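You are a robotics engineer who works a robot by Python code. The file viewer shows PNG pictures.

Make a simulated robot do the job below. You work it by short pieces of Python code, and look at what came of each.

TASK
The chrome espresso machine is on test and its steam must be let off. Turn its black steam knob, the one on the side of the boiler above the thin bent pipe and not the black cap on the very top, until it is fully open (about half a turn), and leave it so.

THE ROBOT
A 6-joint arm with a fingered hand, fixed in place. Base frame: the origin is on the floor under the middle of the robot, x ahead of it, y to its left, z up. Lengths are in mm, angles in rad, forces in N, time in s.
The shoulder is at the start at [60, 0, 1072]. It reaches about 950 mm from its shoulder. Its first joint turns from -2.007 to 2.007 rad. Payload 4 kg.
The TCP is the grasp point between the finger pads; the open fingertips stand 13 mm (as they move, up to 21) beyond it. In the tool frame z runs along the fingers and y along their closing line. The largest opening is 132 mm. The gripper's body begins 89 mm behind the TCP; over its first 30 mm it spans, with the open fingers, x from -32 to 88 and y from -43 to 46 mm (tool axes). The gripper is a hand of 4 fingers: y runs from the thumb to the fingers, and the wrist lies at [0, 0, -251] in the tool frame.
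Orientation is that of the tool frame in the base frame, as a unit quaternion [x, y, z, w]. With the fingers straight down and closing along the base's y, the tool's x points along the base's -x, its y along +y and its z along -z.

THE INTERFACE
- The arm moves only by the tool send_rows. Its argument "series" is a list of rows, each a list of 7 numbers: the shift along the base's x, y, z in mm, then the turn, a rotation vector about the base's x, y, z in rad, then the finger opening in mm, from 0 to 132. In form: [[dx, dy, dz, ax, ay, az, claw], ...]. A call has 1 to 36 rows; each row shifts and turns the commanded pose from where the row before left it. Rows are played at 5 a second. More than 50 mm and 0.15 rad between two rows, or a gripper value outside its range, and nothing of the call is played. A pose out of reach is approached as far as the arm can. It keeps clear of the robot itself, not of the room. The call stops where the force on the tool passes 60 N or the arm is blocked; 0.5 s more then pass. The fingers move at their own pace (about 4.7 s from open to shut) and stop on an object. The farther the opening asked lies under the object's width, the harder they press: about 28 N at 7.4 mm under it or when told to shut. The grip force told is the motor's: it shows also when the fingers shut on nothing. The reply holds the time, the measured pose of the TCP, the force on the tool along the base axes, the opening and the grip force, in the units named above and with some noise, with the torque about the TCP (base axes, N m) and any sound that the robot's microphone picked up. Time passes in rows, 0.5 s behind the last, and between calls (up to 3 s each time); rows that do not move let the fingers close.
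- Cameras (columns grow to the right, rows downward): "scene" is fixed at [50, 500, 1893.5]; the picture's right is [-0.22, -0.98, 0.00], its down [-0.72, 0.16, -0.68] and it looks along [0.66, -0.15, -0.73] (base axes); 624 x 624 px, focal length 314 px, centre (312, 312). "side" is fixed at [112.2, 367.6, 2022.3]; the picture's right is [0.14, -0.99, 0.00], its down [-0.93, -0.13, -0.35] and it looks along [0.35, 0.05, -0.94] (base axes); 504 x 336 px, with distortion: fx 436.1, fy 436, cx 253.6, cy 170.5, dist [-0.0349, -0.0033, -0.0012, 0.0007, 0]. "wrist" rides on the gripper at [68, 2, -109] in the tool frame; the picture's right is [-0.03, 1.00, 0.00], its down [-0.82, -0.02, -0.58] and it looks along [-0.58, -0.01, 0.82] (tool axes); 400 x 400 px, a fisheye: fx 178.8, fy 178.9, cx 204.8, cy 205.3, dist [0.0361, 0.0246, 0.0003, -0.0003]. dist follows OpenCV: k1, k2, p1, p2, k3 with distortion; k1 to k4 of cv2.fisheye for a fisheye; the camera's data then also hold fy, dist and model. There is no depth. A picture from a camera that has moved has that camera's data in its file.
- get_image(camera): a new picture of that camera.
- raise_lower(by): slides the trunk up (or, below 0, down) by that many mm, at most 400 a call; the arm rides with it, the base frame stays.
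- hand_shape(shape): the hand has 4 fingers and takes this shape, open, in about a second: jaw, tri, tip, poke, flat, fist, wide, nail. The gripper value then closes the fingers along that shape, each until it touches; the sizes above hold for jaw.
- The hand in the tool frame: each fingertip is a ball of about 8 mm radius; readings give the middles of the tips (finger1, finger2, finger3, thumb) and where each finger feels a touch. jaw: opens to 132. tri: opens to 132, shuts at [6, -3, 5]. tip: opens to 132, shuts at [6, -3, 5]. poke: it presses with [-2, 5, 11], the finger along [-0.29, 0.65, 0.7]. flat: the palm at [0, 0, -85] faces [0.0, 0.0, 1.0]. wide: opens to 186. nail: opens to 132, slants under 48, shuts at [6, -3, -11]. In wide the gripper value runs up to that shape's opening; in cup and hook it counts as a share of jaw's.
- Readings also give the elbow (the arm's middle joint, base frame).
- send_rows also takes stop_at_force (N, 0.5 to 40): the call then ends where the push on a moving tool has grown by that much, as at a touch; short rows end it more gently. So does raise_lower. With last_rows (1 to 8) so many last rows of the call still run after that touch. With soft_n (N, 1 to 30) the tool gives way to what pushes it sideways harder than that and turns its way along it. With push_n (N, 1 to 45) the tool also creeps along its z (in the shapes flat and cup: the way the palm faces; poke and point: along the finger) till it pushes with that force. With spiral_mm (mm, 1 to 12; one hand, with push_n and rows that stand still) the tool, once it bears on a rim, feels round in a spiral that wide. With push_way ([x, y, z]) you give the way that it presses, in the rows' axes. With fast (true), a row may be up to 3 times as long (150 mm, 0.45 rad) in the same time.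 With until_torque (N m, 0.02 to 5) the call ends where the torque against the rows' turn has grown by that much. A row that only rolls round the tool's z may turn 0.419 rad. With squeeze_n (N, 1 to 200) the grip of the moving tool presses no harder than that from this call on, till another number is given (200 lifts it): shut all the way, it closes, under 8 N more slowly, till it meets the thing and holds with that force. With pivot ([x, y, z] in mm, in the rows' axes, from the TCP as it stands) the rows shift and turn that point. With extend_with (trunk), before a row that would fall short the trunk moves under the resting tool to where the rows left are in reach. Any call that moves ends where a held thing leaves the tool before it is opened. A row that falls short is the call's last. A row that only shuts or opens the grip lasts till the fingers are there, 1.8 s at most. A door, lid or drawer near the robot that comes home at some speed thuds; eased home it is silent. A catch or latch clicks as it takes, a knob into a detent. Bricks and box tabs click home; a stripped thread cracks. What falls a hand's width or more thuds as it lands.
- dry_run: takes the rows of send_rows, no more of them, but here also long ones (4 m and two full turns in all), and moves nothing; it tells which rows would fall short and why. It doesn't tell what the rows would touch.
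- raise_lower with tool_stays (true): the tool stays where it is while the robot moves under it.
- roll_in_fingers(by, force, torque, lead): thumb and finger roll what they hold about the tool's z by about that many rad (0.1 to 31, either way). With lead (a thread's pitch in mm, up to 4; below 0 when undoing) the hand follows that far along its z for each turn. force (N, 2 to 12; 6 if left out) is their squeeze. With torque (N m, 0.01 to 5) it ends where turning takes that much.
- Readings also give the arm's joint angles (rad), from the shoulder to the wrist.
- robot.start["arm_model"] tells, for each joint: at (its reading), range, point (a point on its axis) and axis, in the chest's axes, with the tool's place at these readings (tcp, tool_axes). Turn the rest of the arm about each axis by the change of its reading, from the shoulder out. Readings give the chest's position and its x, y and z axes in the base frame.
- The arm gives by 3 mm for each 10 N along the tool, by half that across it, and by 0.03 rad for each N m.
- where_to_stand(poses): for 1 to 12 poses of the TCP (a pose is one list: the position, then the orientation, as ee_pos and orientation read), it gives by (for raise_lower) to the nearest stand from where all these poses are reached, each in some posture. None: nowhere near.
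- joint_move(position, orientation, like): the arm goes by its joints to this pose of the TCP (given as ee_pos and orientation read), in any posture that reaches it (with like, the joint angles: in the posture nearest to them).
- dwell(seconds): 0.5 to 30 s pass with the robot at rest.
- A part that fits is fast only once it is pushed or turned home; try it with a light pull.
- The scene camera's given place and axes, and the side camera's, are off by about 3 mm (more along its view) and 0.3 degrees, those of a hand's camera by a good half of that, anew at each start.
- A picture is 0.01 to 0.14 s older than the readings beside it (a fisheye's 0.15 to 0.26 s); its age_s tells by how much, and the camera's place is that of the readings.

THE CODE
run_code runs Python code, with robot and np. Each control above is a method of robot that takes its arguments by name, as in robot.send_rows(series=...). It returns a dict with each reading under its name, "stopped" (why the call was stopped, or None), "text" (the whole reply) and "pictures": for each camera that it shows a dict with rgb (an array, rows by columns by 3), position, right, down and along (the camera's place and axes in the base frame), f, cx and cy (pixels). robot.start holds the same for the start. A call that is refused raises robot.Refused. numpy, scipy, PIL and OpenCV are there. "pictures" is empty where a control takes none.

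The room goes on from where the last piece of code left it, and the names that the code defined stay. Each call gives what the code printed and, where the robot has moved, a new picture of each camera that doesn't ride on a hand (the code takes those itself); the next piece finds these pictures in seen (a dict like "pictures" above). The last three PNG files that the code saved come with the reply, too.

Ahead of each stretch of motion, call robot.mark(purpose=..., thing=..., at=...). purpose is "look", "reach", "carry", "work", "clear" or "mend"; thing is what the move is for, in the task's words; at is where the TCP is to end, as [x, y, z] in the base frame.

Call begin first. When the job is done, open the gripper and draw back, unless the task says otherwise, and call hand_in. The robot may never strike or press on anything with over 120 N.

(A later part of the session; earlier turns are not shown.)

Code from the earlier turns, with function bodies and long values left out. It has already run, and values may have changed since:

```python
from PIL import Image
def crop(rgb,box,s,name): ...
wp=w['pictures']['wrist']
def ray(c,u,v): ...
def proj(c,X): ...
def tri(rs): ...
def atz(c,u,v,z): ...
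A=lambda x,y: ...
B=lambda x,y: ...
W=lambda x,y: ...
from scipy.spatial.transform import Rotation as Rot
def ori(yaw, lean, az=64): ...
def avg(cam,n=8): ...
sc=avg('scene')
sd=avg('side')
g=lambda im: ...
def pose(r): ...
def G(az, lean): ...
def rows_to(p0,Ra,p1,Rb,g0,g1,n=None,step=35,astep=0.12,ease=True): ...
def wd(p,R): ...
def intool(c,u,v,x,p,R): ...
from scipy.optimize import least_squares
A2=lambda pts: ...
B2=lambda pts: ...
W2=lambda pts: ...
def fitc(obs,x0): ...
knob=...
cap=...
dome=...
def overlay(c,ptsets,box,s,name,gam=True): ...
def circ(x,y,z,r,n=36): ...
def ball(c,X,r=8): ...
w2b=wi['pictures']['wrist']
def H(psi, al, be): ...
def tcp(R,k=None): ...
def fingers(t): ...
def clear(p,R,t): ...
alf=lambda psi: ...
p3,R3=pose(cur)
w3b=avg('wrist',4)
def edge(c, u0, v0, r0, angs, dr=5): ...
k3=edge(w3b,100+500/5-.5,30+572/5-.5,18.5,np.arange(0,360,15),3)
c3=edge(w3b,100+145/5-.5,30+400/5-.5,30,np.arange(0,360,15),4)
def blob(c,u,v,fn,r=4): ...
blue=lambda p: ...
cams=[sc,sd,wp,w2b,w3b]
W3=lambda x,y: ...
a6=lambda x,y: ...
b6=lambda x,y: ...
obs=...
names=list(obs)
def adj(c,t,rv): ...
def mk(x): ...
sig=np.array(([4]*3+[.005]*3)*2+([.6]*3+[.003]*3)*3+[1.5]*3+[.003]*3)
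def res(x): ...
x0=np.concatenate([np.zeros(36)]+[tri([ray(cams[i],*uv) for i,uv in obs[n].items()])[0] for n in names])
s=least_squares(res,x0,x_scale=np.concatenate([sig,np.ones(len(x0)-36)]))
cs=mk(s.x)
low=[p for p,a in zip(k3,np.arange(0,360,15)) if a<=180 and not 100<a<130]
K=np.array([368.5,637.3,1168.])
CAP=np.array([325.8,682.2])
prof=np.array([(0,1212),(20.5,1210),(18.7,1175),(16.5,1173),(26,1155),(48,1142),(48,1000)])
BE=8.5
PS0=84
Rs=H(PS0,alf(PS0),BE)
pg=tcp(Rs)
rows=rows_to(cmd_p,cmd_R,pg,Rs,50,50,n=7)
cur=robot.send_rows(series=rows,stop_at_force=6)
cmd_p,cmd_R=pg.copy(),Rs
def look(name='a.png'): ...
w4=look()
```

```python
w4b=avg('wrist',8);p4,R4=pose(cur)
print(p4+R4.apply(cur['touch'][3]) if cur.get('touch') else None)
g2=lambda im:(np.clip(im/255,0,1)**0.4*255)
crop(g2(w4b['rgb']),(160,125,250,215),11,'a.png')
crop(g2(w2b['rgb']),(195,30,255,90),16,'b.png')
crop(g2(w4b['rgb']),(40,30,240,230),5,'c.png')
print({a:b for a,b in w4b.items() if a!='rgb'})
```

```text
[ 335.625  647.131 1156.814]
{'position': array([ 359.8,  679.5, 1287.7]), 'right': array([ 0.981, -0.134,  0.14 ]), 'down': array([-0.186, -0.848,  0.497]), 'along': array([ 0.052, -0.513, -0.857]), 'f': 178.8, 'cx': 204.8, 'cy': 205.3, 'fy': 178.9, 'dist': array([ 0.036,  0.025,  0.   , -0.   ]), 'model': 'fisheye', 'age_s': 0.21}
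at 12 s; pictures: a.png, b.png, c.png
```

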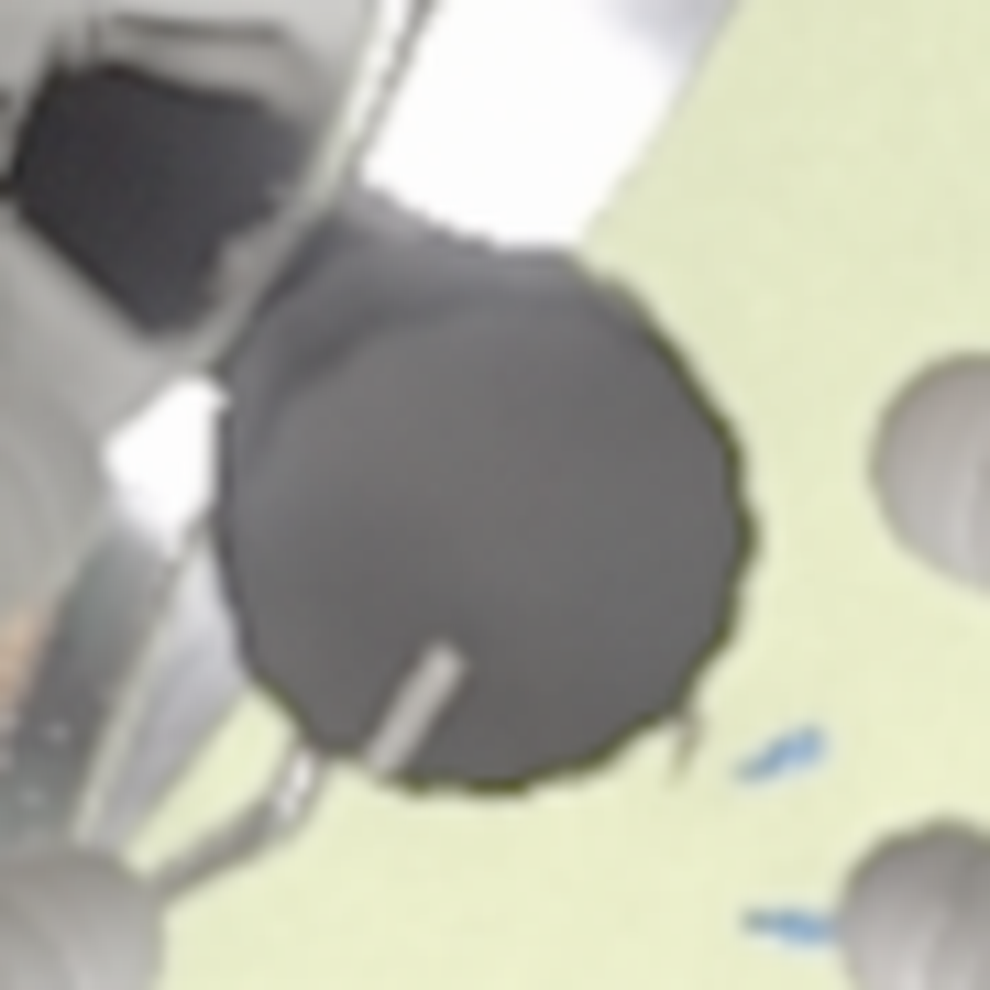

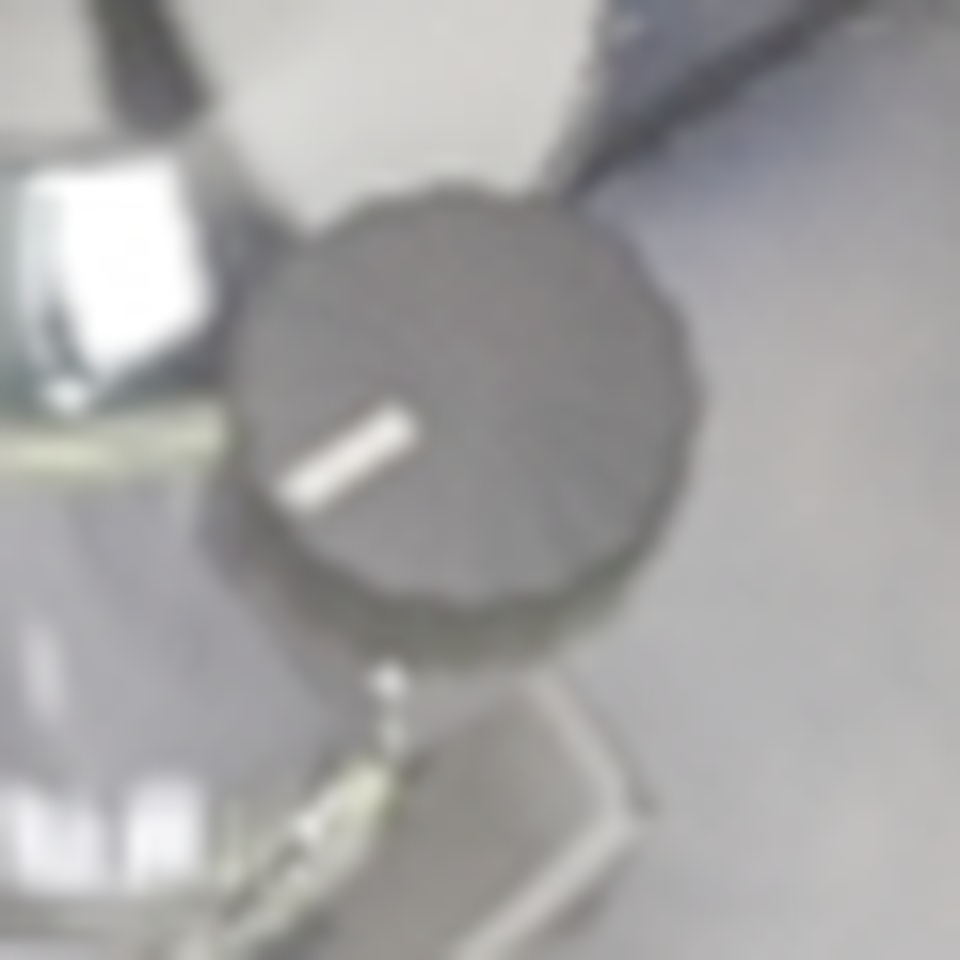

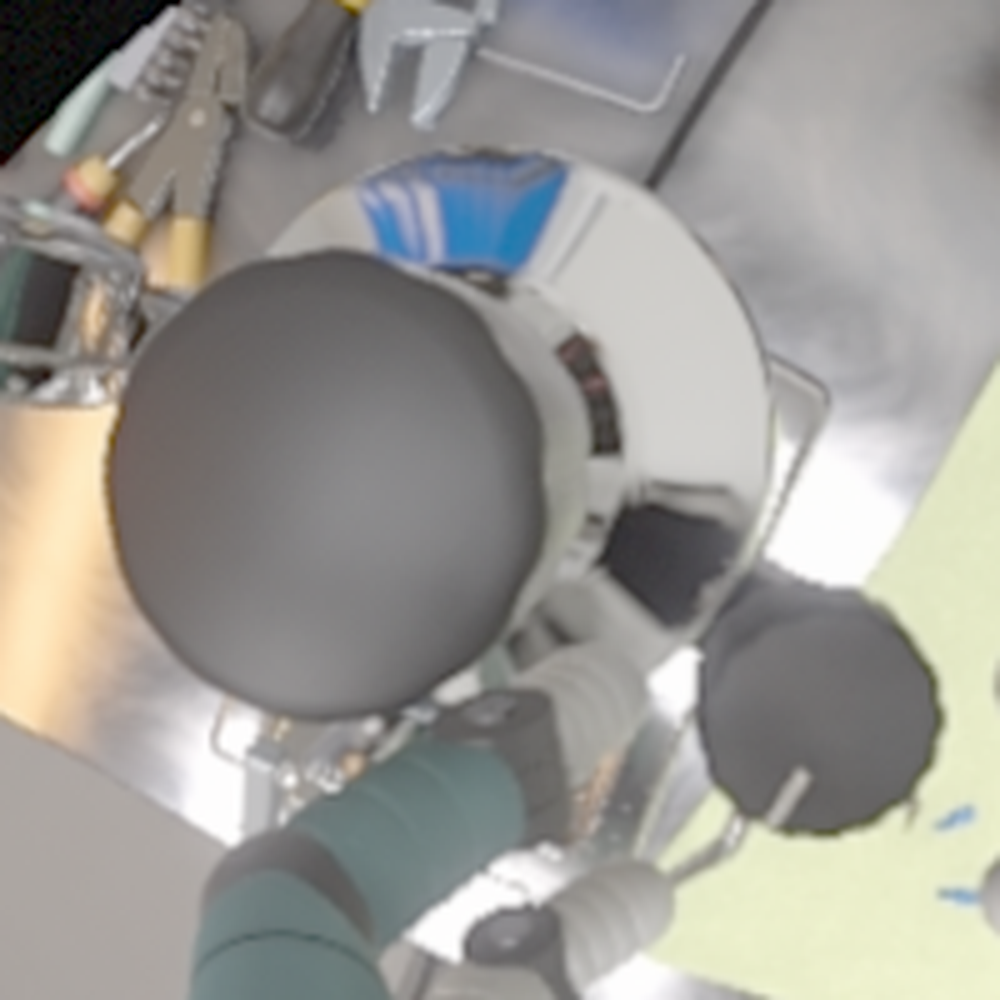

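```python
W4=lambda pts:[(160+x/11-.5,125+y/11-.5) for x,y in pts]
W2c=lambda pts:[(195+x/16-.5,30+y/16-.5) for x,y in pts]
W4c=lambda pts:[(40+x/5-.5,30+y/5-.5) for x,y in pts]
r2=ray(w2b,*W2c([(412,412)])[0]);r3=ray(w3b,*W3(708,608));r4=ray(w4b,*W4([(452,648)])[0])
print('mark inner',tri([r2,r3,r4]),tri([r2,r4]),tri([r3,r4]),tri([r2,r3]))
k2=W2c([(228,400),(270,262),(450,183),(620,240),(703,400),(640,540),(465,603),(310,550)])
k4=W4([(232,590),(260,685),(400,785),(490,795),(600,770),(690,700),(745,590),(755,530),(720,420),(640,335),(480,303),(320,372)])
print(fitc([(w2b,k2),(w3b,low),(w4b,k4)],[368,637,1176,17]))
c4=W4c([(105,480),(135,365),(235,270),(330,250),(450,295),(545,470),(510,630),(430,695),(320,720),(200,675),(125,580)])
print(fitc([(w2b,cap[2][1]),(w3b,c3),(w4b,c4)],[326,682,1210,20]))
d4=W4c([(275,245),(370,172),(490,147),(640,182),(730,280),(772,400),(755,540),(690,635)])
d3=[W3(*p) for p in [(190,205),(280,122),(410,90),(530,120),(620,210),(665,330),(640,470),(560,570),(400,622)]]
print(fitc([(w2b,dome[2][1]),(w3b,d3),(w4b,d4)],[326,682,1150,46]))
kb2=W2c([(400,655),(480,668),(560,655),(630,605)]);kb4=W4([(520,245),(570,255),(620,282),(222,420)])
print('bottom',fitc([(w2b,kb2),(w4b,kb4)],[368,637,1160,17]))
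for z in [1168,1165,1162,1159,1156]:
    print(z,np.array([np.linalg.norm(atz(c,u,v,z)[:2]-K[:2]) for c,pts in [(w2b,kb2),(w4b,kb4)] for u,v in pts]))
```

```text
mark inner (array([ 365.026,  633.986, 1181.244]), [0.6, 1.7, 1.5]) (array([ 365.174,  633.061, 1182.439]), [0.5, 0.5]) (array([ 364.503,  639.297, 1196.555]), [0.4, 0.4]) (array([ 364.7  ,  634.859, 1177.798]), [0.1, 0.1])
(array([ 368.242,  637.57 , 1178.769,   16.051]), np.float64(1.01))
(array([ 326.741,  682.119, 1212.788,   20.305]), np.float64(1.33))
(array([ 325.226,  682.346, 1142.368,   46.599]), np.float64(1.35))
bottom (array([ 369.321,  636.664, 1165.993,   16.737]), np.float64(0.12))
1168 [17.894 18.189 18.384 17.815 16.61  16.963 17.048 15.93 ]
1165 [16.961 17.321 17.713 17.478 16.132 16.627 16.899 15.648]
1162 [16.028 16.463 17.073 17.2   15.676 16.326 16.799 15.411]
1159 [15.095 15.614 16.467 16.986 15.245 16.063 16.749 15.22 ]
1156 [14.162 14.777 15.9   16.836 14.841 15.838 16.748 15.078]
at 12 s; pictures: none, as the robot has not moved
```

```python
K=np.array([368.5,637.3,1171.3])
pg=tcp(Rs)
d=pg-cmd_p
rows=[list(d*.6)+[0,0,0,44],list(d*.4)+[0,0,0,36],[0,0,0,0,0,0,24],[0,0,0,0,0,0,24],[0,0,0,0,0,0,24]]
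robot.mark(purpose='reach',thing='black steam knob',at=list(map(float,pg)))
cur=robot.send_rows(series=[list(map(float,r)) for r in rows],squeeze_n=20);print(cur['text'],pg)
cmd_p=pg.copy()
w5=look()
```

```text
time: 13.9
ee_pos: [365.9, 619.9, 1173.9]
orientation: [0.74, 0.668, 0.078, 0.029]
contact_force: [-1.5, 2.1, 0.8]
mean force: [-0.3, 2.15, 0.16]
torque: [0.05, 0.05, 0.02]
grip_width: 26.7
finger_force: 11.4
shape: tip
fingertips: [[18.4, 21.1, 4.3], [-18.5, 6.6, 0.0], [-17.6, -5.5, 0.0], [17.8, -23.3, 4.0]]
touch: [[18.1, 15.7, 3.1], -, -, [17.9, -17.9, 5.6]]
joint angles: [-1.154, 1.063, 0.0, 0.675, -0.12, 1.285, 1.283]
elbow: [203.3, 330.5, 1435.4]
joints allow a turn about the tool's z of: [1.745, -4.189]
trunk travel left (down, up): [-987.0, 3.0]
chest position: [-0.2, 0.0, 1278.2]
chest axes: [[1.0, 0.0, 0.0001], [0.0, 1.0, -0.0002], [-0.0001, 0.0002, 1.0]] [ 366.061  619.115 1174.814]
tips [[ 20.579  -1.124   2.872]
 [  2.113 -36.463   2.153]
 [ -9.699 -34.281   0.443]
 [-23.187   2.992  -3.406]]
at 14 s; pictures: scene, side, a.png
```

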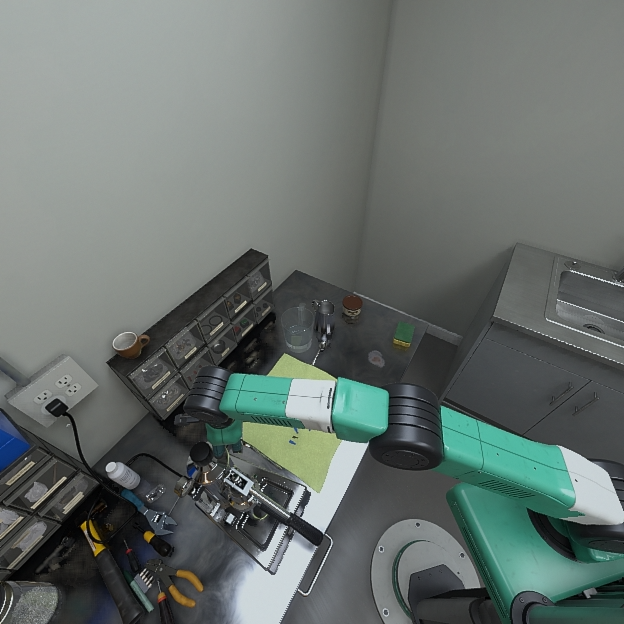

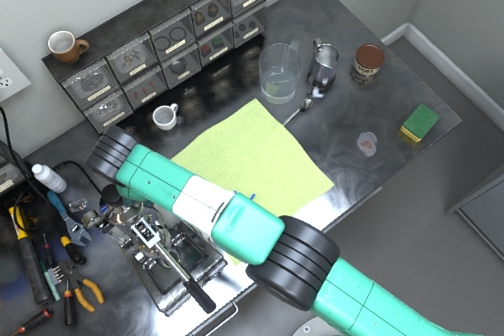

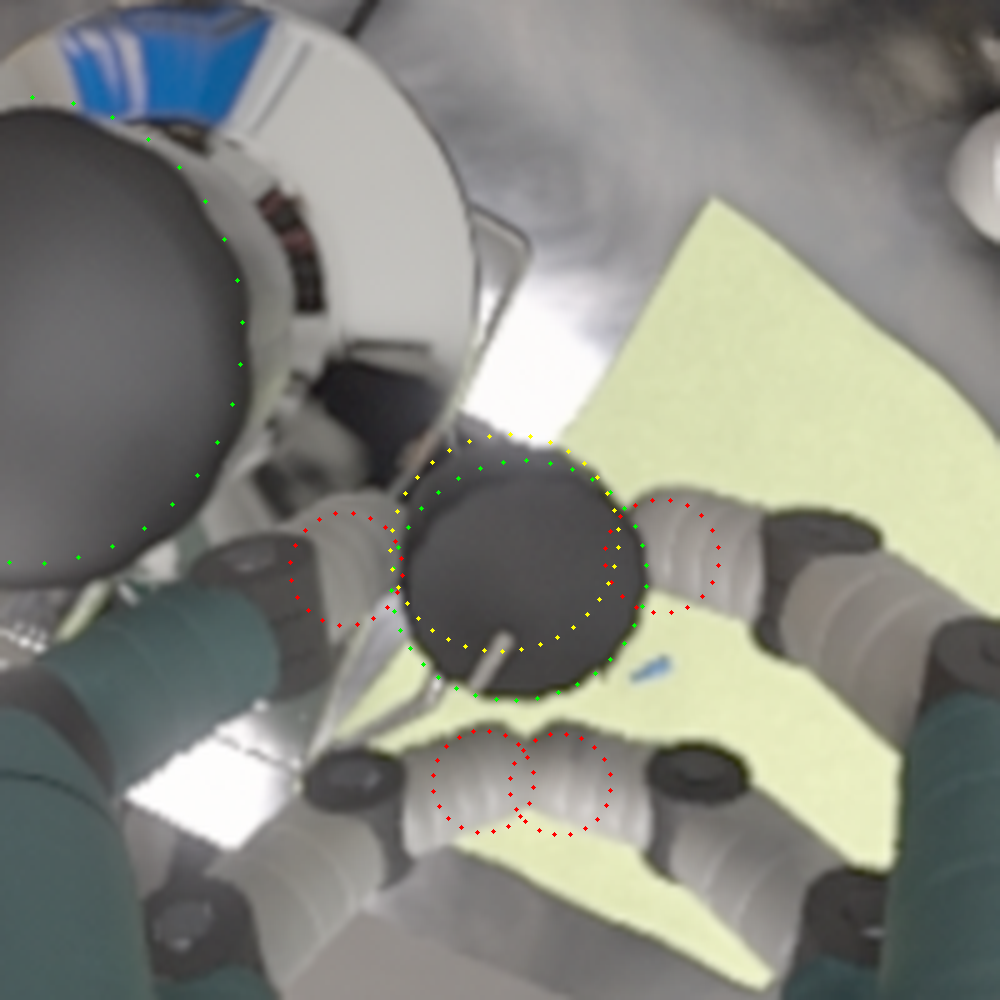

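```python
def arc(p,R,psis,grips,dz=None):
    rows=[];poses=[]
    for i,(ps,gr) in enumerate(zip(psis,grips)):
        Rn=H(ps,alf(ps),BE);pn=tcp(Rn)+(0 if dz is None else np.array([0,0,dz[i]]))
        rows.append(list(map(float,list(pn-p)+list((Rn*R.inv()).as_rotvec())+[gr])));p,R=pn,Rn;poses.append((p,R))
    return rows,poses
def psi_of(R):
    y=R.apply([0,1,0]);return np.degrees(np.arctan2(y[1],y[0]))+90
wts=np.array([.4,.7]+[1]*15+[.7,.4]);psis=PS0+np.cumsum(wts)/wts.sum()*(180-PS0)
rows,poses=arc(cmd_p,cmd_R,psis,[21]*len(psis))
t=robot.dry_run(series=rows)['text'];print(t)
assert t.startswith('every')
robot.mark(purpose='work',thing='black steam knob',at=list(map(float,poses[-1][0])))
cur=robot.send_rows(series=rows,until_torque=0.25);print(cur['text'],cur['stopped'],poses[-1][0],psi_of(pose(cur)[1]))
w6=look()
```

```text
every row is in reach
fingertips at the last pose, as now bent (base frame): [[369.0, 658.0, 1176.0], [404.0, 642.0, 1182.0], [404.0, 631.0, 1180.0], [369.0, 615.0, 1169.0]]
time: 18.4
ee_pos: [382.0, 635.3, 1178.6]
orientation: [0.002, 0.996, 0.071, 0.048]
contact_force: [-7.9, -2.8, -0.4]
torque: [-0.1, 0.15, -0.05]
grip_width: 23.8
finger_force: 11.5
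shape: tip
fingertips: [[18.4, 21.0, 5.2], [-18.5, 6.6, 0.0], [-17.6, -5.5, 0.0], [19.0, -23.6, 5.7]]
touch: [[17.8, 16.3, 3.8], -, -, [17.7, -18.2, 5.8]]
joint angles: [-1.108, 1.127, 0.0, 0.524, -0.023, 1.319, -0.454]
elbow: [224.2, 326.8, 1408.5]
joints allow a turn about the tool's z of: [3.316, -2.443]
trunk travel left (down, up): [-987.0, 3.0]
chest position: [-2.2, -0.0, 1278.4]
chest axes: [[1.0, 0.0, 0.001], [0.0, 1.0, 0.0004], [-0.001, -0.0004, 1.0]] None [ 385.879  636.287 1178.079] 180.16402032229155
tips [[ -4.376  19.722   3.397]
 [ 31.896   4.333  10.   ]
 [ 31.034  -7.635   8.199]
 [ -4.798 -24.351  -3.473]]
at 19 s; pictures: scene, side, a.png
```

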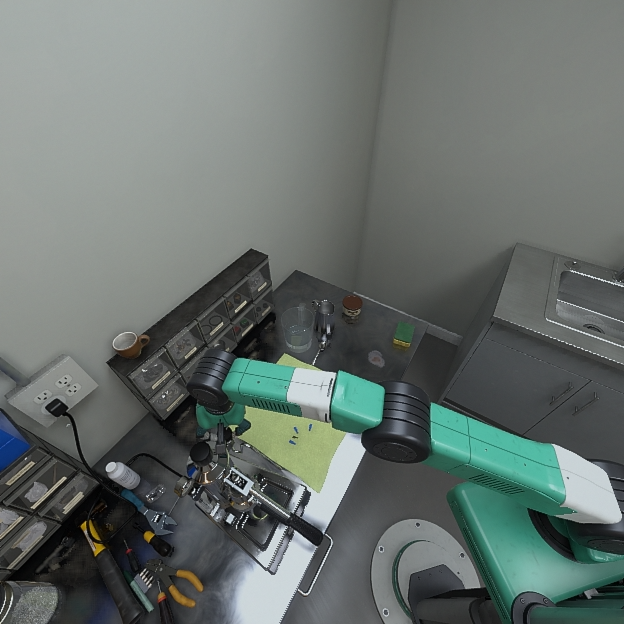

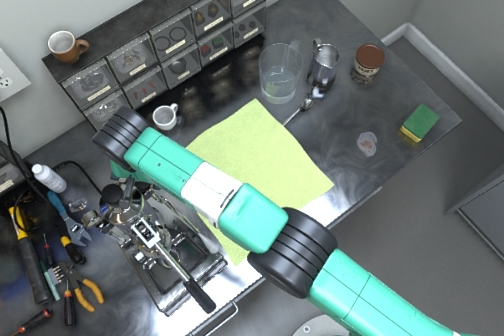

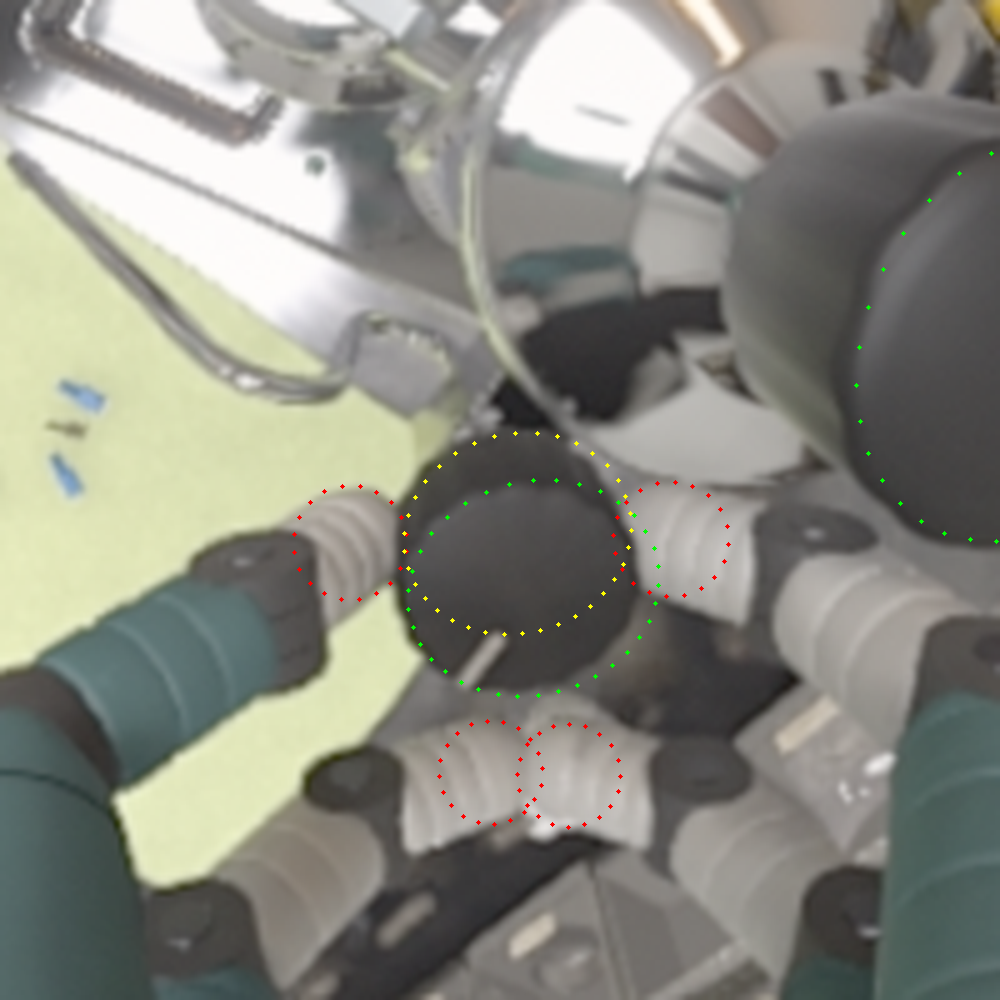

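```python
def markaz(w,u,v,z=1179,r=9):
    im=np.asarray(w['rgb'],float).mean(2);u0,v0=int(round(u)),int(round(v))
    crop(g(w['rgb']),(u0-35,v0-45,u0+45,v0+35),10,'b.png')
def az2(w,a,b,z=1179):
    pa=atz(w,100+a[0]/5-.5,60+a[1]/5-.5,z);pb=atz(w,100+b[0]/5-.5,60+b[1]/5-.5,z);d=pb-pa
    return np.degrees(np.arctan2(d[1],d[0]))%360,pa,pb
print(az2(w5,(507,635),(474,688)));print(az2(w6,(499,635),(463,684)))
K=np.array([367.2,635.6,1171.3])
OPEN=46
rows0,ps0=arc(*poses[-1],[180],[OPEN])
wts=np.array([.4,.75]+[1]*10+[.75,.4]);fr=np.cumsum(wts)/wts.sum()
rows1,ps1=arc(*ps0[-1],180-fr*(180-PS0),[OPEN]*len(fr),dz=3*np.minimum(1,fr*1.5))
rows2,ps2=arc(*ps1[-1],[PS0,PS0],[41,36],dz=[1.2,0])
rows=rows0+[[0,0,0,0,0,0,OPEN]]*3+rows1+rows2+[[0,0,0,0,0,0,21]]*3
t=robot.dry_run(series=rows)['text'];print(t,[round(wd(*p)) for p in ps1])
assert t.startswith('every')
robot.mark(purpose='reach',thing='black steam knob',at=list(map(float,ps2[-1][0])))
r=robot.send_rows(series=rows[:3]);print(r['text'])
assert r['grip_width']>38
cur=robot.send_rows(series=rows[4:]);print(cur['text'],cur['stopped'])
cmd_p,cmd_R=ps2[-1];print(cmd_p)
w7=look()
```

```text
(np.float64(231.18313631873025), array([ 365.702,  630.603, 1179.   ]), array([ 360.03 ,  623.553, 1179.   ]))
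(np.float64(324.7138885543769), array([ 374.448,  632.181, 1179.   ]), array([ 382.228,  626.676, 1179.   ]))
every row is in reach
fingertips at the last pose, as now bent (base frame): [[388.0, 634.0, 1175.0], [369.0, 599.0, 1175.0], [358.0, 601.0, 1173.0], [345.0, 640.0, 1168.0]] [686, 686, 686, 686, 685, 684, 683, 682, 680, 679, 677, 676, 675, 675]
time: 19.9
ee_pos: [385.1, 633.4, 1179.1]
orientation: [0.003, 0.996, 0.075, 0.052]
contact_force: [-0.6, -0.3, -0.7]
mean force: [-0.33, -0.03, 0.1]
torque: [0.0, 0.01, -0.04]
grip_width: 44.6
finger_force: 0.1
shape: tip
fingertips: [[18.5, 32.3, 4.7], [-18.2, 29.7, 5.4], [-17.5, -27.8, 5.0], [17.9, -30.9, 5.6]]
joint angles: [-1.107, 1.108, 0.0, 0.565, -0.028, 1.288, -0.452]
elbow: [223.8, 328.9, 1421.9]
joints allow a turn about the tool's z of: [3.316, -2.443]
trunk travel left (down, up): [-987.0, 3.0]
chest position: [-0.7, 0.5, 1278.4]
chest axes: [[1.0, 0.0, 0.0], [0.0, 1.0, 0.0], [0.0, 0.0, 1.0]]
time: 25.4
ee_pos: [364.4, 618.4, 1175.1]
orientation: [0.74, 0.668, 0.079, 0.027]
contact_force: [-0.2, 0.5, 0.2]
mean force: [-0.03, -0.17, -0.01]
torque: [0.02, 0.06, -0.01]
grip_width: 25.1
finger_force: 16.2
shape: tip
fingertips: [[17.8, 21.9, 4.3], [-17.6, 5.3, 0.0], [-18.3, -5.0, 0.3], [18.2, -22.3, 5.3]]
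touch: [[19.2, 17.2, 4.0], -, -, [18.3, -16.1, 4.9]]
joint angles: [-1.154, 1.045, 0.0, 0.714, -0.12, 1.264, 1.285]
elbow: [202.5, 326.2, 1441.9]
joints allow a turn about the tool's z of: [1.571, -4.189]
trunk travel left (down, up): [-987.0, 3.0]
chest position: [-0.7, 0.6, 1278.4]
chest axes: [[1.0, 0.0, 0.0], [0.0, 1.0, 0.0], [0.0, 0.0, 1.0]] None
[ 364.761  617.415 1174.814]
tips [[ 21.103  -1.597   4.182]
 [  0.727 -35.227   3.149]
 [ -9.425 -34.802   1.299]
 [-22.181   3.586  -3.198]]
at 25 s; pictures: scene, side, a.png
```

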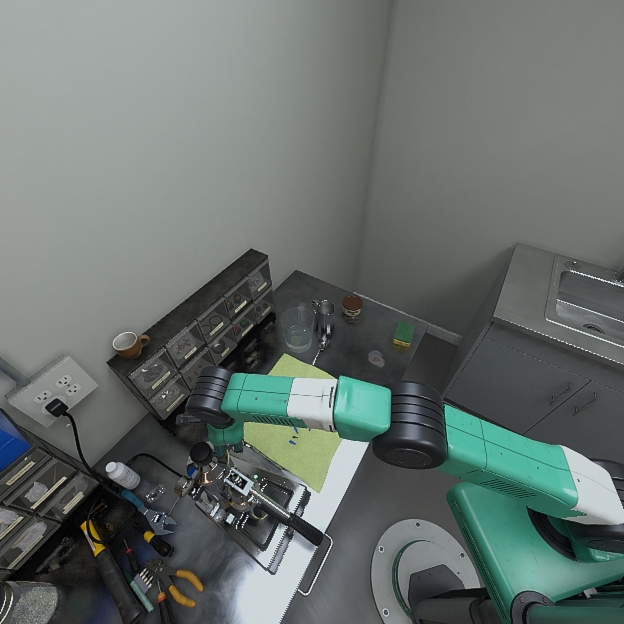

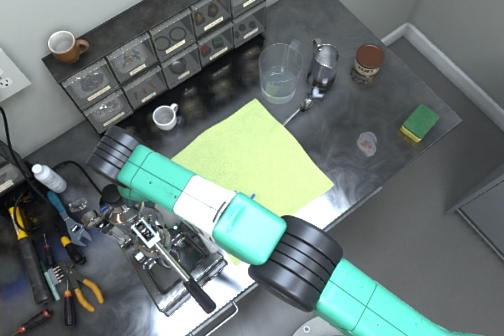

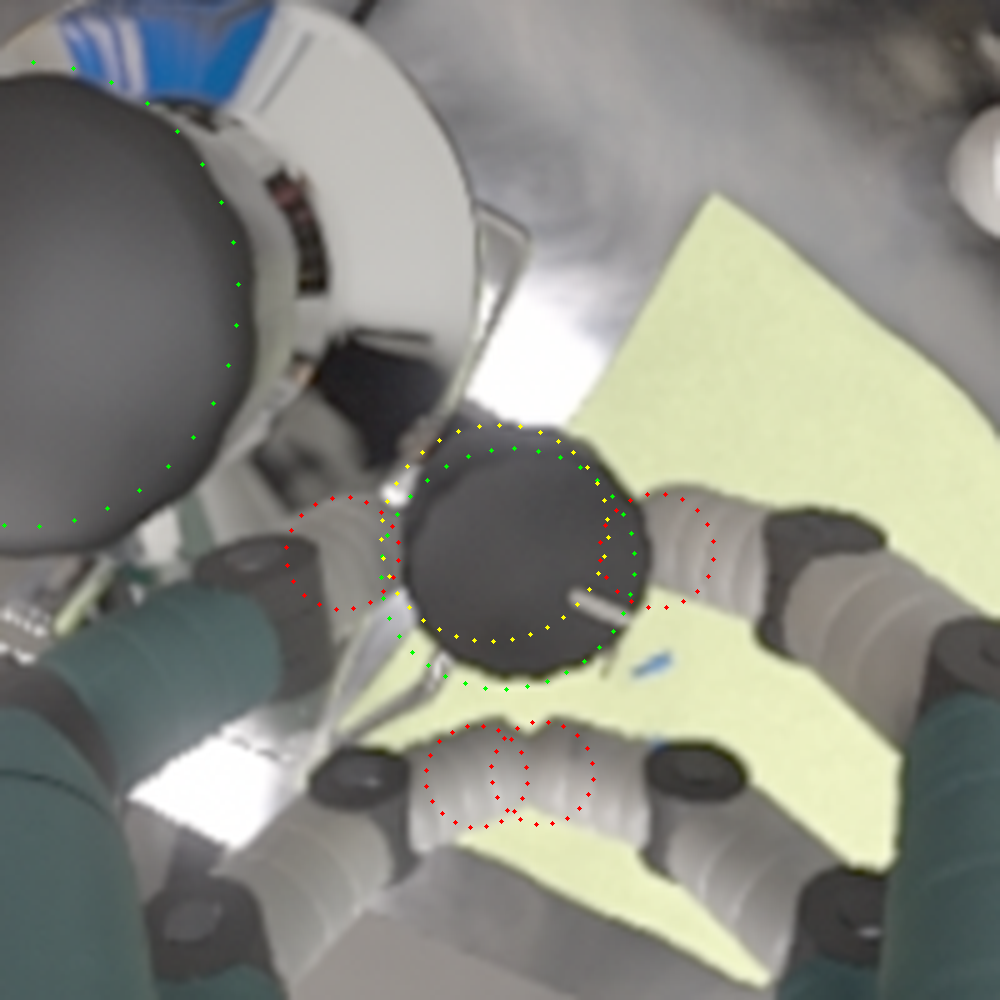

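```python
print(az2(w7,(572,595),(628,620)))
steps=[2.5,4.5]+[6]*10+[5,4,3.5]+[2.8]*7
psis=PS0+np.cumsum(steps);print(psis)
rows,poses=arc(cmd_p,cmd_R,psis,[21]*len(psis))
t=robot.dry_run(series=rows)['text'];assert t.startswith('every'),t
robot.mark(purpose='work',thing='black steam knob',at=list(map(float,poses[-5][0])))
cur=robot.send_rows(series=rows,until_torque=0.22);print(cur['text'],cur['stopped'],psi_of(pose(cur)[1]))
w8=look()
```

```text
(np.float64(325.0775788623812), array([ 375.177,  631.008, 1179.   ]), array([ 382.591,  625.831, 1179.   ]))
[ 86.5  91.   97.  103.  109.  115.  121.  127.  133.  139.  145.  151.
 156.  160.  163.5 166.3 169.1 171.9 174.7 177.5 180.3 183.1]
time: 30.6
ee_pos: [381.4, 635.4, 1178.5]
orientation: [0.002, 0.996, 0.073, 0.048]
contact_force: [-0.2, -0.4, 0.7]
torque: [-0.06, 0.02, -0.23]
grip_width: 24.5
finger_force: 15.8
shape: tip
fingertips: [[17.8, 21.9, 4.3], [-17.5, 6.7, 0.6], [-18.4, -5.6, 0.5], [19.5, -22.0, 4.8]]
touch: [[18.5, 17.5, 4.8], -, -, [17.5, -18.2, 6.0]]
joint angles: [-1.107, 1.112, 0.0, 0.557, -0.021, 1.3, -0.457]
elbow: [226.1, 324.1, 1420.3]
joints allow a turn about the tool's z of: [3.316, -2.443]
trunk travel left (down, up): [-986.0, 4.0]
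chest position: [-0.8, 0.6, 1278.4]
chest axes: [[1.0, 0.0, 0.0001], [0.0, 1.0, 0.0], [-0.0001, 0.0, 1.0]]
stopped in row 22: the torque grew by the amount asked; the commanded pose is now the measured one stopped in row 22: the torque grew by the amount asked; the commanded pose is now the measured one 180.17519127883952
tips [[ -3.172  22.287   4.458]
 [ 31.656   6.323   9.254]
 [ 32.58   -5.87    7.647]
 [ -4.683 -21.054  -2.591]]
at 31 s; pictures: scene, side, a.png
```

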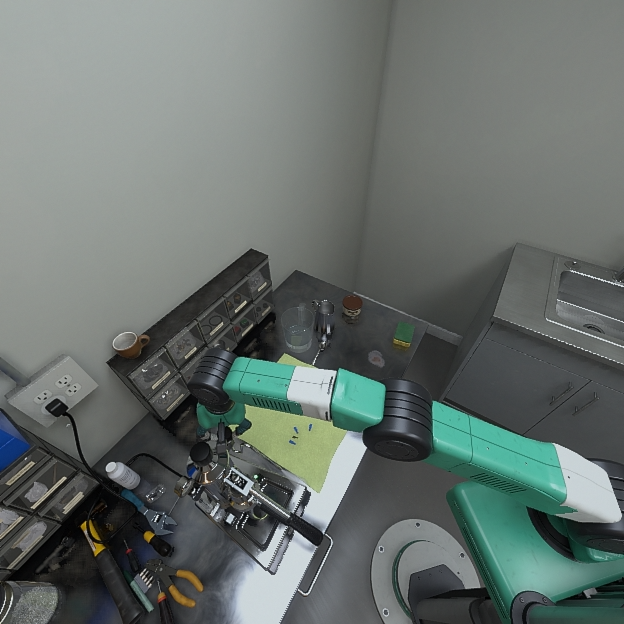

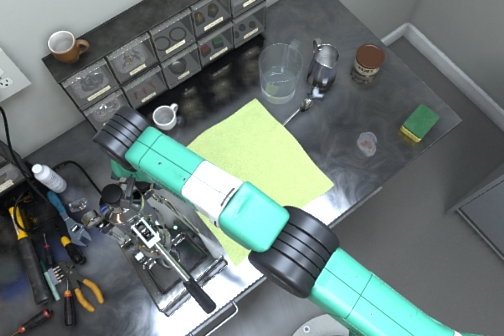

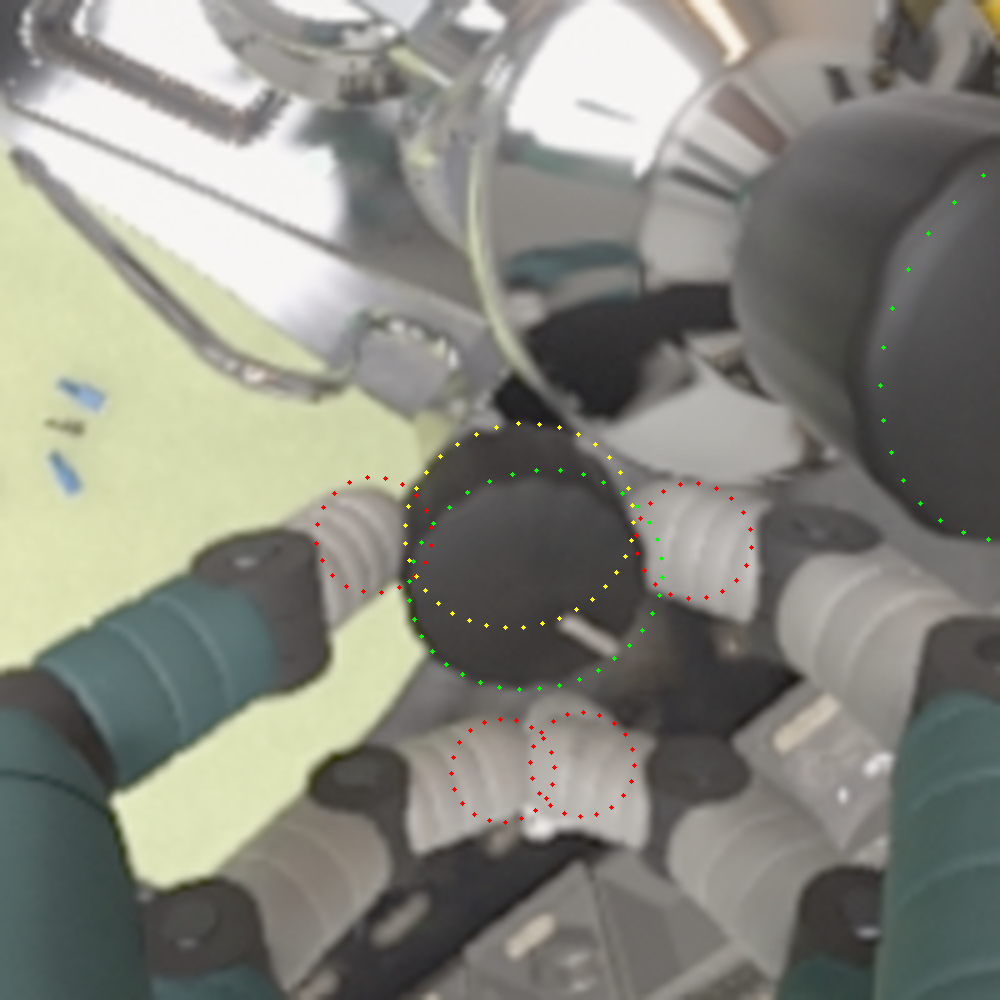

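```python
from scipy.ndimage import map_coordinates
def topview(w,c0,z=1179,half=22,n=440):
    t=np.linspace(-half,half,n);X,Y=np.meshgrid(c0[0]+t,c0[1]-t)
    uv=proj(w,np.stack([X.ravel(),Y.ravel(),np.full(X.size,z)],1))
    return map_coordinates(np.asarray(w['rgb'],float).mean(2),[uv[:,1],uv[:,0]],order=3).reshape(n,n)
def markangle(w,u,v):
    c0=atz(w,u,v,1179);im=topview(w,c0,half=4,n=81)
    t=np.linspace(-4,4,81);X,Y=np.meshgrid(t,-t);m=X**2+Y**2<3.6**2
    a=np.clip(im-(im[m].min()+.4*(im[m].max()-im[m].min())),0,None)*m
    x=X-(a*X).sum()/a.sum();y=Y-(a*Y).sum()/a.sum()
    return np.degrees(.5*np.arctan2(2*(a*x*y).sum(),(a*(x*x-y*y)).sum()))%180
f5=lambda x,y:(100+x/5-.5,60+y/5-.5)
print('start',markangle(w5,*f5(492,660)),markangle(w4,*f5(488,645)),markangle(w2b,*W2c([(347,457)])[0]),'mid',markangle(w7,*f5(597,606)),'now',markangle(w8,*f5(590,637)))
im=np.hstack([topview(w,K) for w in (w5,w7,w8)]);Image.fromarray(g(im).astype(np.uint8)).save('a.png')
```

```text
start 50.586052343594 49.908707026781585 50.57062563604195 mid 144.56946066701153 now 50.13129994653807
at 31 s; pictures: a.png
```

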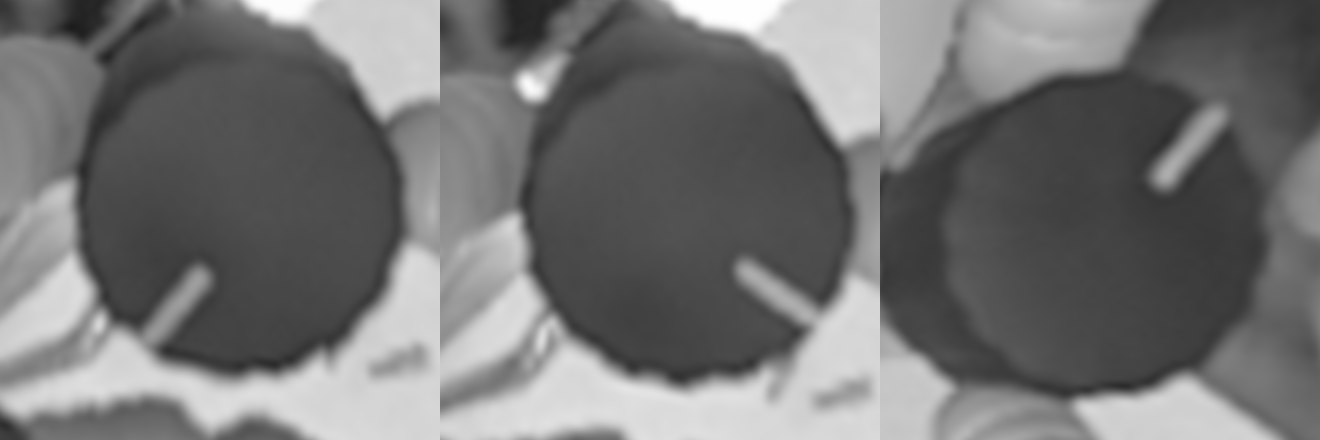

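```python
p,R=pose(cur)
Ru=H(180,alf(180)-1,BE+1.5);pu=p+np.array([3,-2,26]);pe=np.array([410,470,1320.])
ra=rows_to(p,R,pu,Ru,48,48,n=3,ease=False)
rb=rows_to(pu,Ru,pe,H(165,0,5),48,90,n=9)
t=robot.dry_run(series=ra+rb)['text'];print(t,wd(pu,Ru),clear(p,R,32),clear(pu,Ru,32));assert t.startswith('every')
robot.mark(purpose='clear',thing='black steam knob',at=list(map(float,pe)))
r=robot.send_rows(series=[[0,0,0,0,0,0,48]]);print(r['text'])
assert r['grip_width']>40
cur=robot.send_rows(series=ra+rb);print(cur['text'])
s2=avg('side',4);c2=avg('scene',4)
def pair(a,b,box,s,name):
    ims=[Image.fromarray(g(c['rgb']).astype(np.uint8)).crop(box) for c in (a,b)]
    Image.fromarray(np.hstack([np.array(i.resize((i.width*s,i.height*s),Image.LANCZOS)) for i in ims])).save(name)
pair(sd,s2,(70,160,240,330),4,'a.png');pair(sc,c2,(160,410,340,590),4,'b.png')
```

```text
every row is in reach
fingertips at the last pose, as now bent (base frame): [[401.0, 496.0, 1317.0], [431.0, 471.0, 1319.0], [429.0, 460.0, 1318.0], [389.0, 453.0, 1313.0]] 682.5720072144875 [ 3.6 38.8 58.1 38. ] [12.2 47.4 75.1 56.7]
time: 32.0
ee_pos: [381.7, 635.7, 1178.5]
orientation: [-0.002, 0.996, 0.074, 0.049]
contact_force: [0.5, 0.5, -0.4]
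mean force: [0.03, 0.14, 0.26]
torque: [0.01, 0.04, 0.0]
grip_width: 47.6
finger_force: 0.0
shape: tip
fingertips: [[18.4, 31.6, 6.3], [-18.2, 30.8, 5.1], [-17.8, -30.5, 5.8], [19.3, -31.9, 4.5]]
joint angles: [-1.107, 1.108, 0.0, 0.562, -0.021, 1.293, -0.464]
elbow: [224.0, 327.2, 1417.4]
joints allow a turn about the tool's z of: [3.316, -2.443]
trunk travel left (down, up): [-986.0, 4.0]
chest position: [-0.7, 0.5, 1278.4]
chest axes: [[1.0, 0.0, 0.0], [0.0, 1.0, 0.0], [0.0, 0.0, 1.0]]
time: 34.9
ee_pos: [413.9, 468.9, 1320.2]
orientation: [0.125, 0.991, 0.046, 0.007]
contact_force: [0.0, 0.5, 0.4]
torque: [0.0, -0.02, 0.03]
grip_width: 89.5
finger_force: 0.0
shape: tip
fingertips: [[18.4, 52.7, 5.1], [-18.1, 52.6, 5.5], [-18.6, -52.4, 5.6], [19.6, -53.2, 6.1]]
joint angles: [-0.909, 0.642, 0.0, 1.047, 0.037, 1.365, -0.415]
elbow: [218.8, 207.3, 1569.4]
joints allow a turn about the tool's z of: [3.316, -2.443]
trunk travel left (down, up): [-986.0, 4.0]
chest position: [-0.8, 0.4, 1278.3]
chest axes: [[1.0, 0.0, 0.0001], [0.0, 1.0, 0.0001], [-0.0001, -0.0001, 1.0]]
at 35 s; pictures: scene, side, a.png, b.png
```

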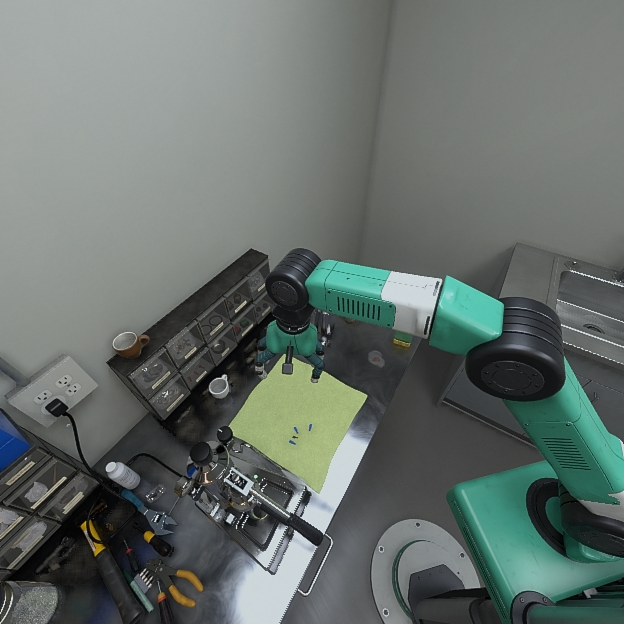

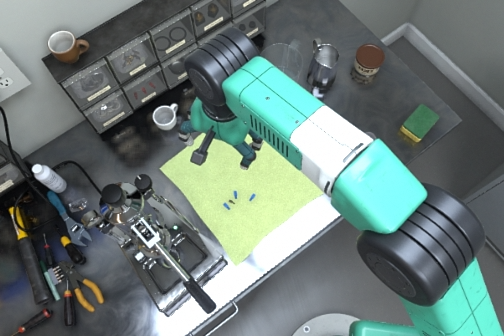

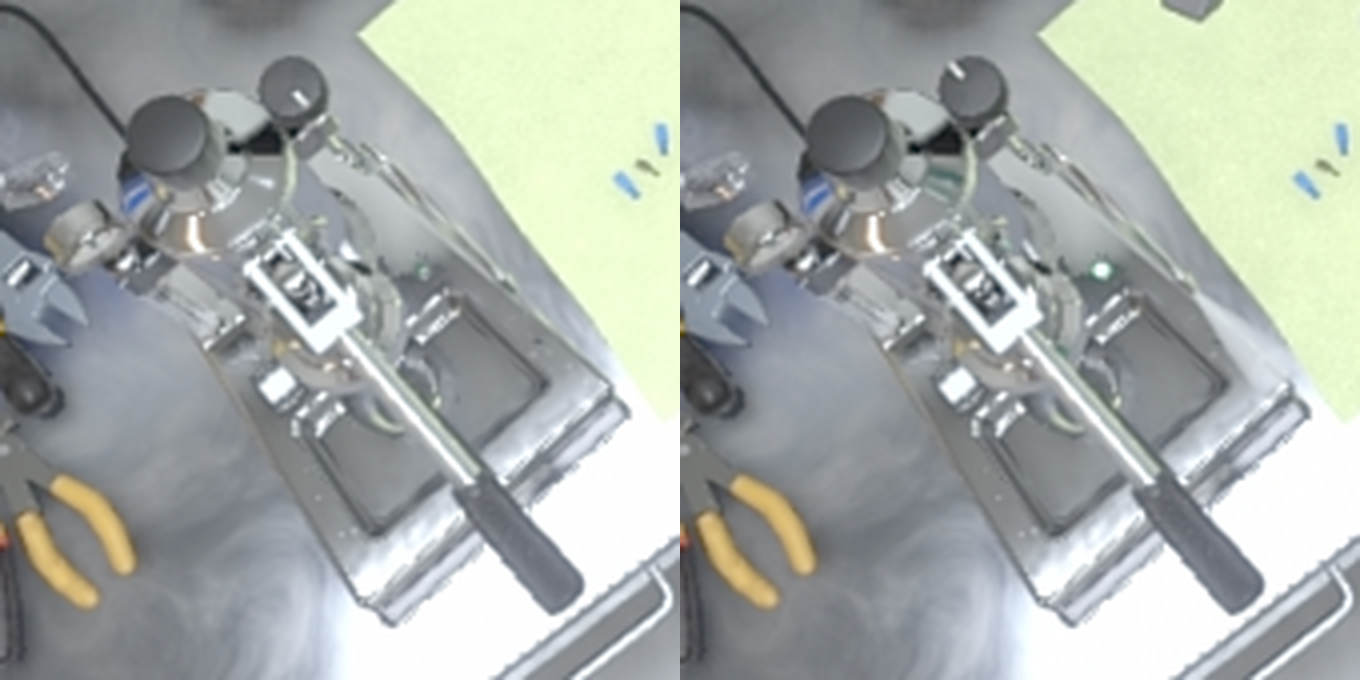

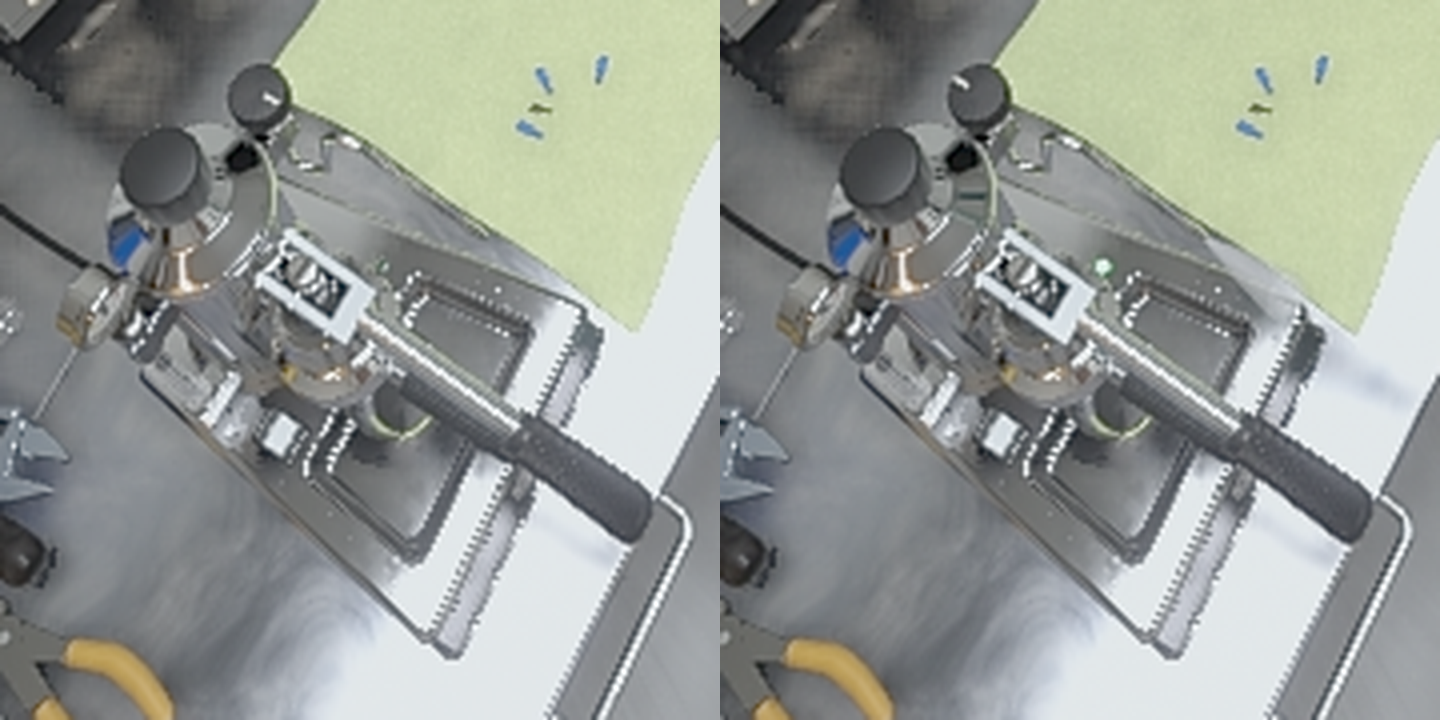

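Request:
hand_in()

```text
Handed in.
```

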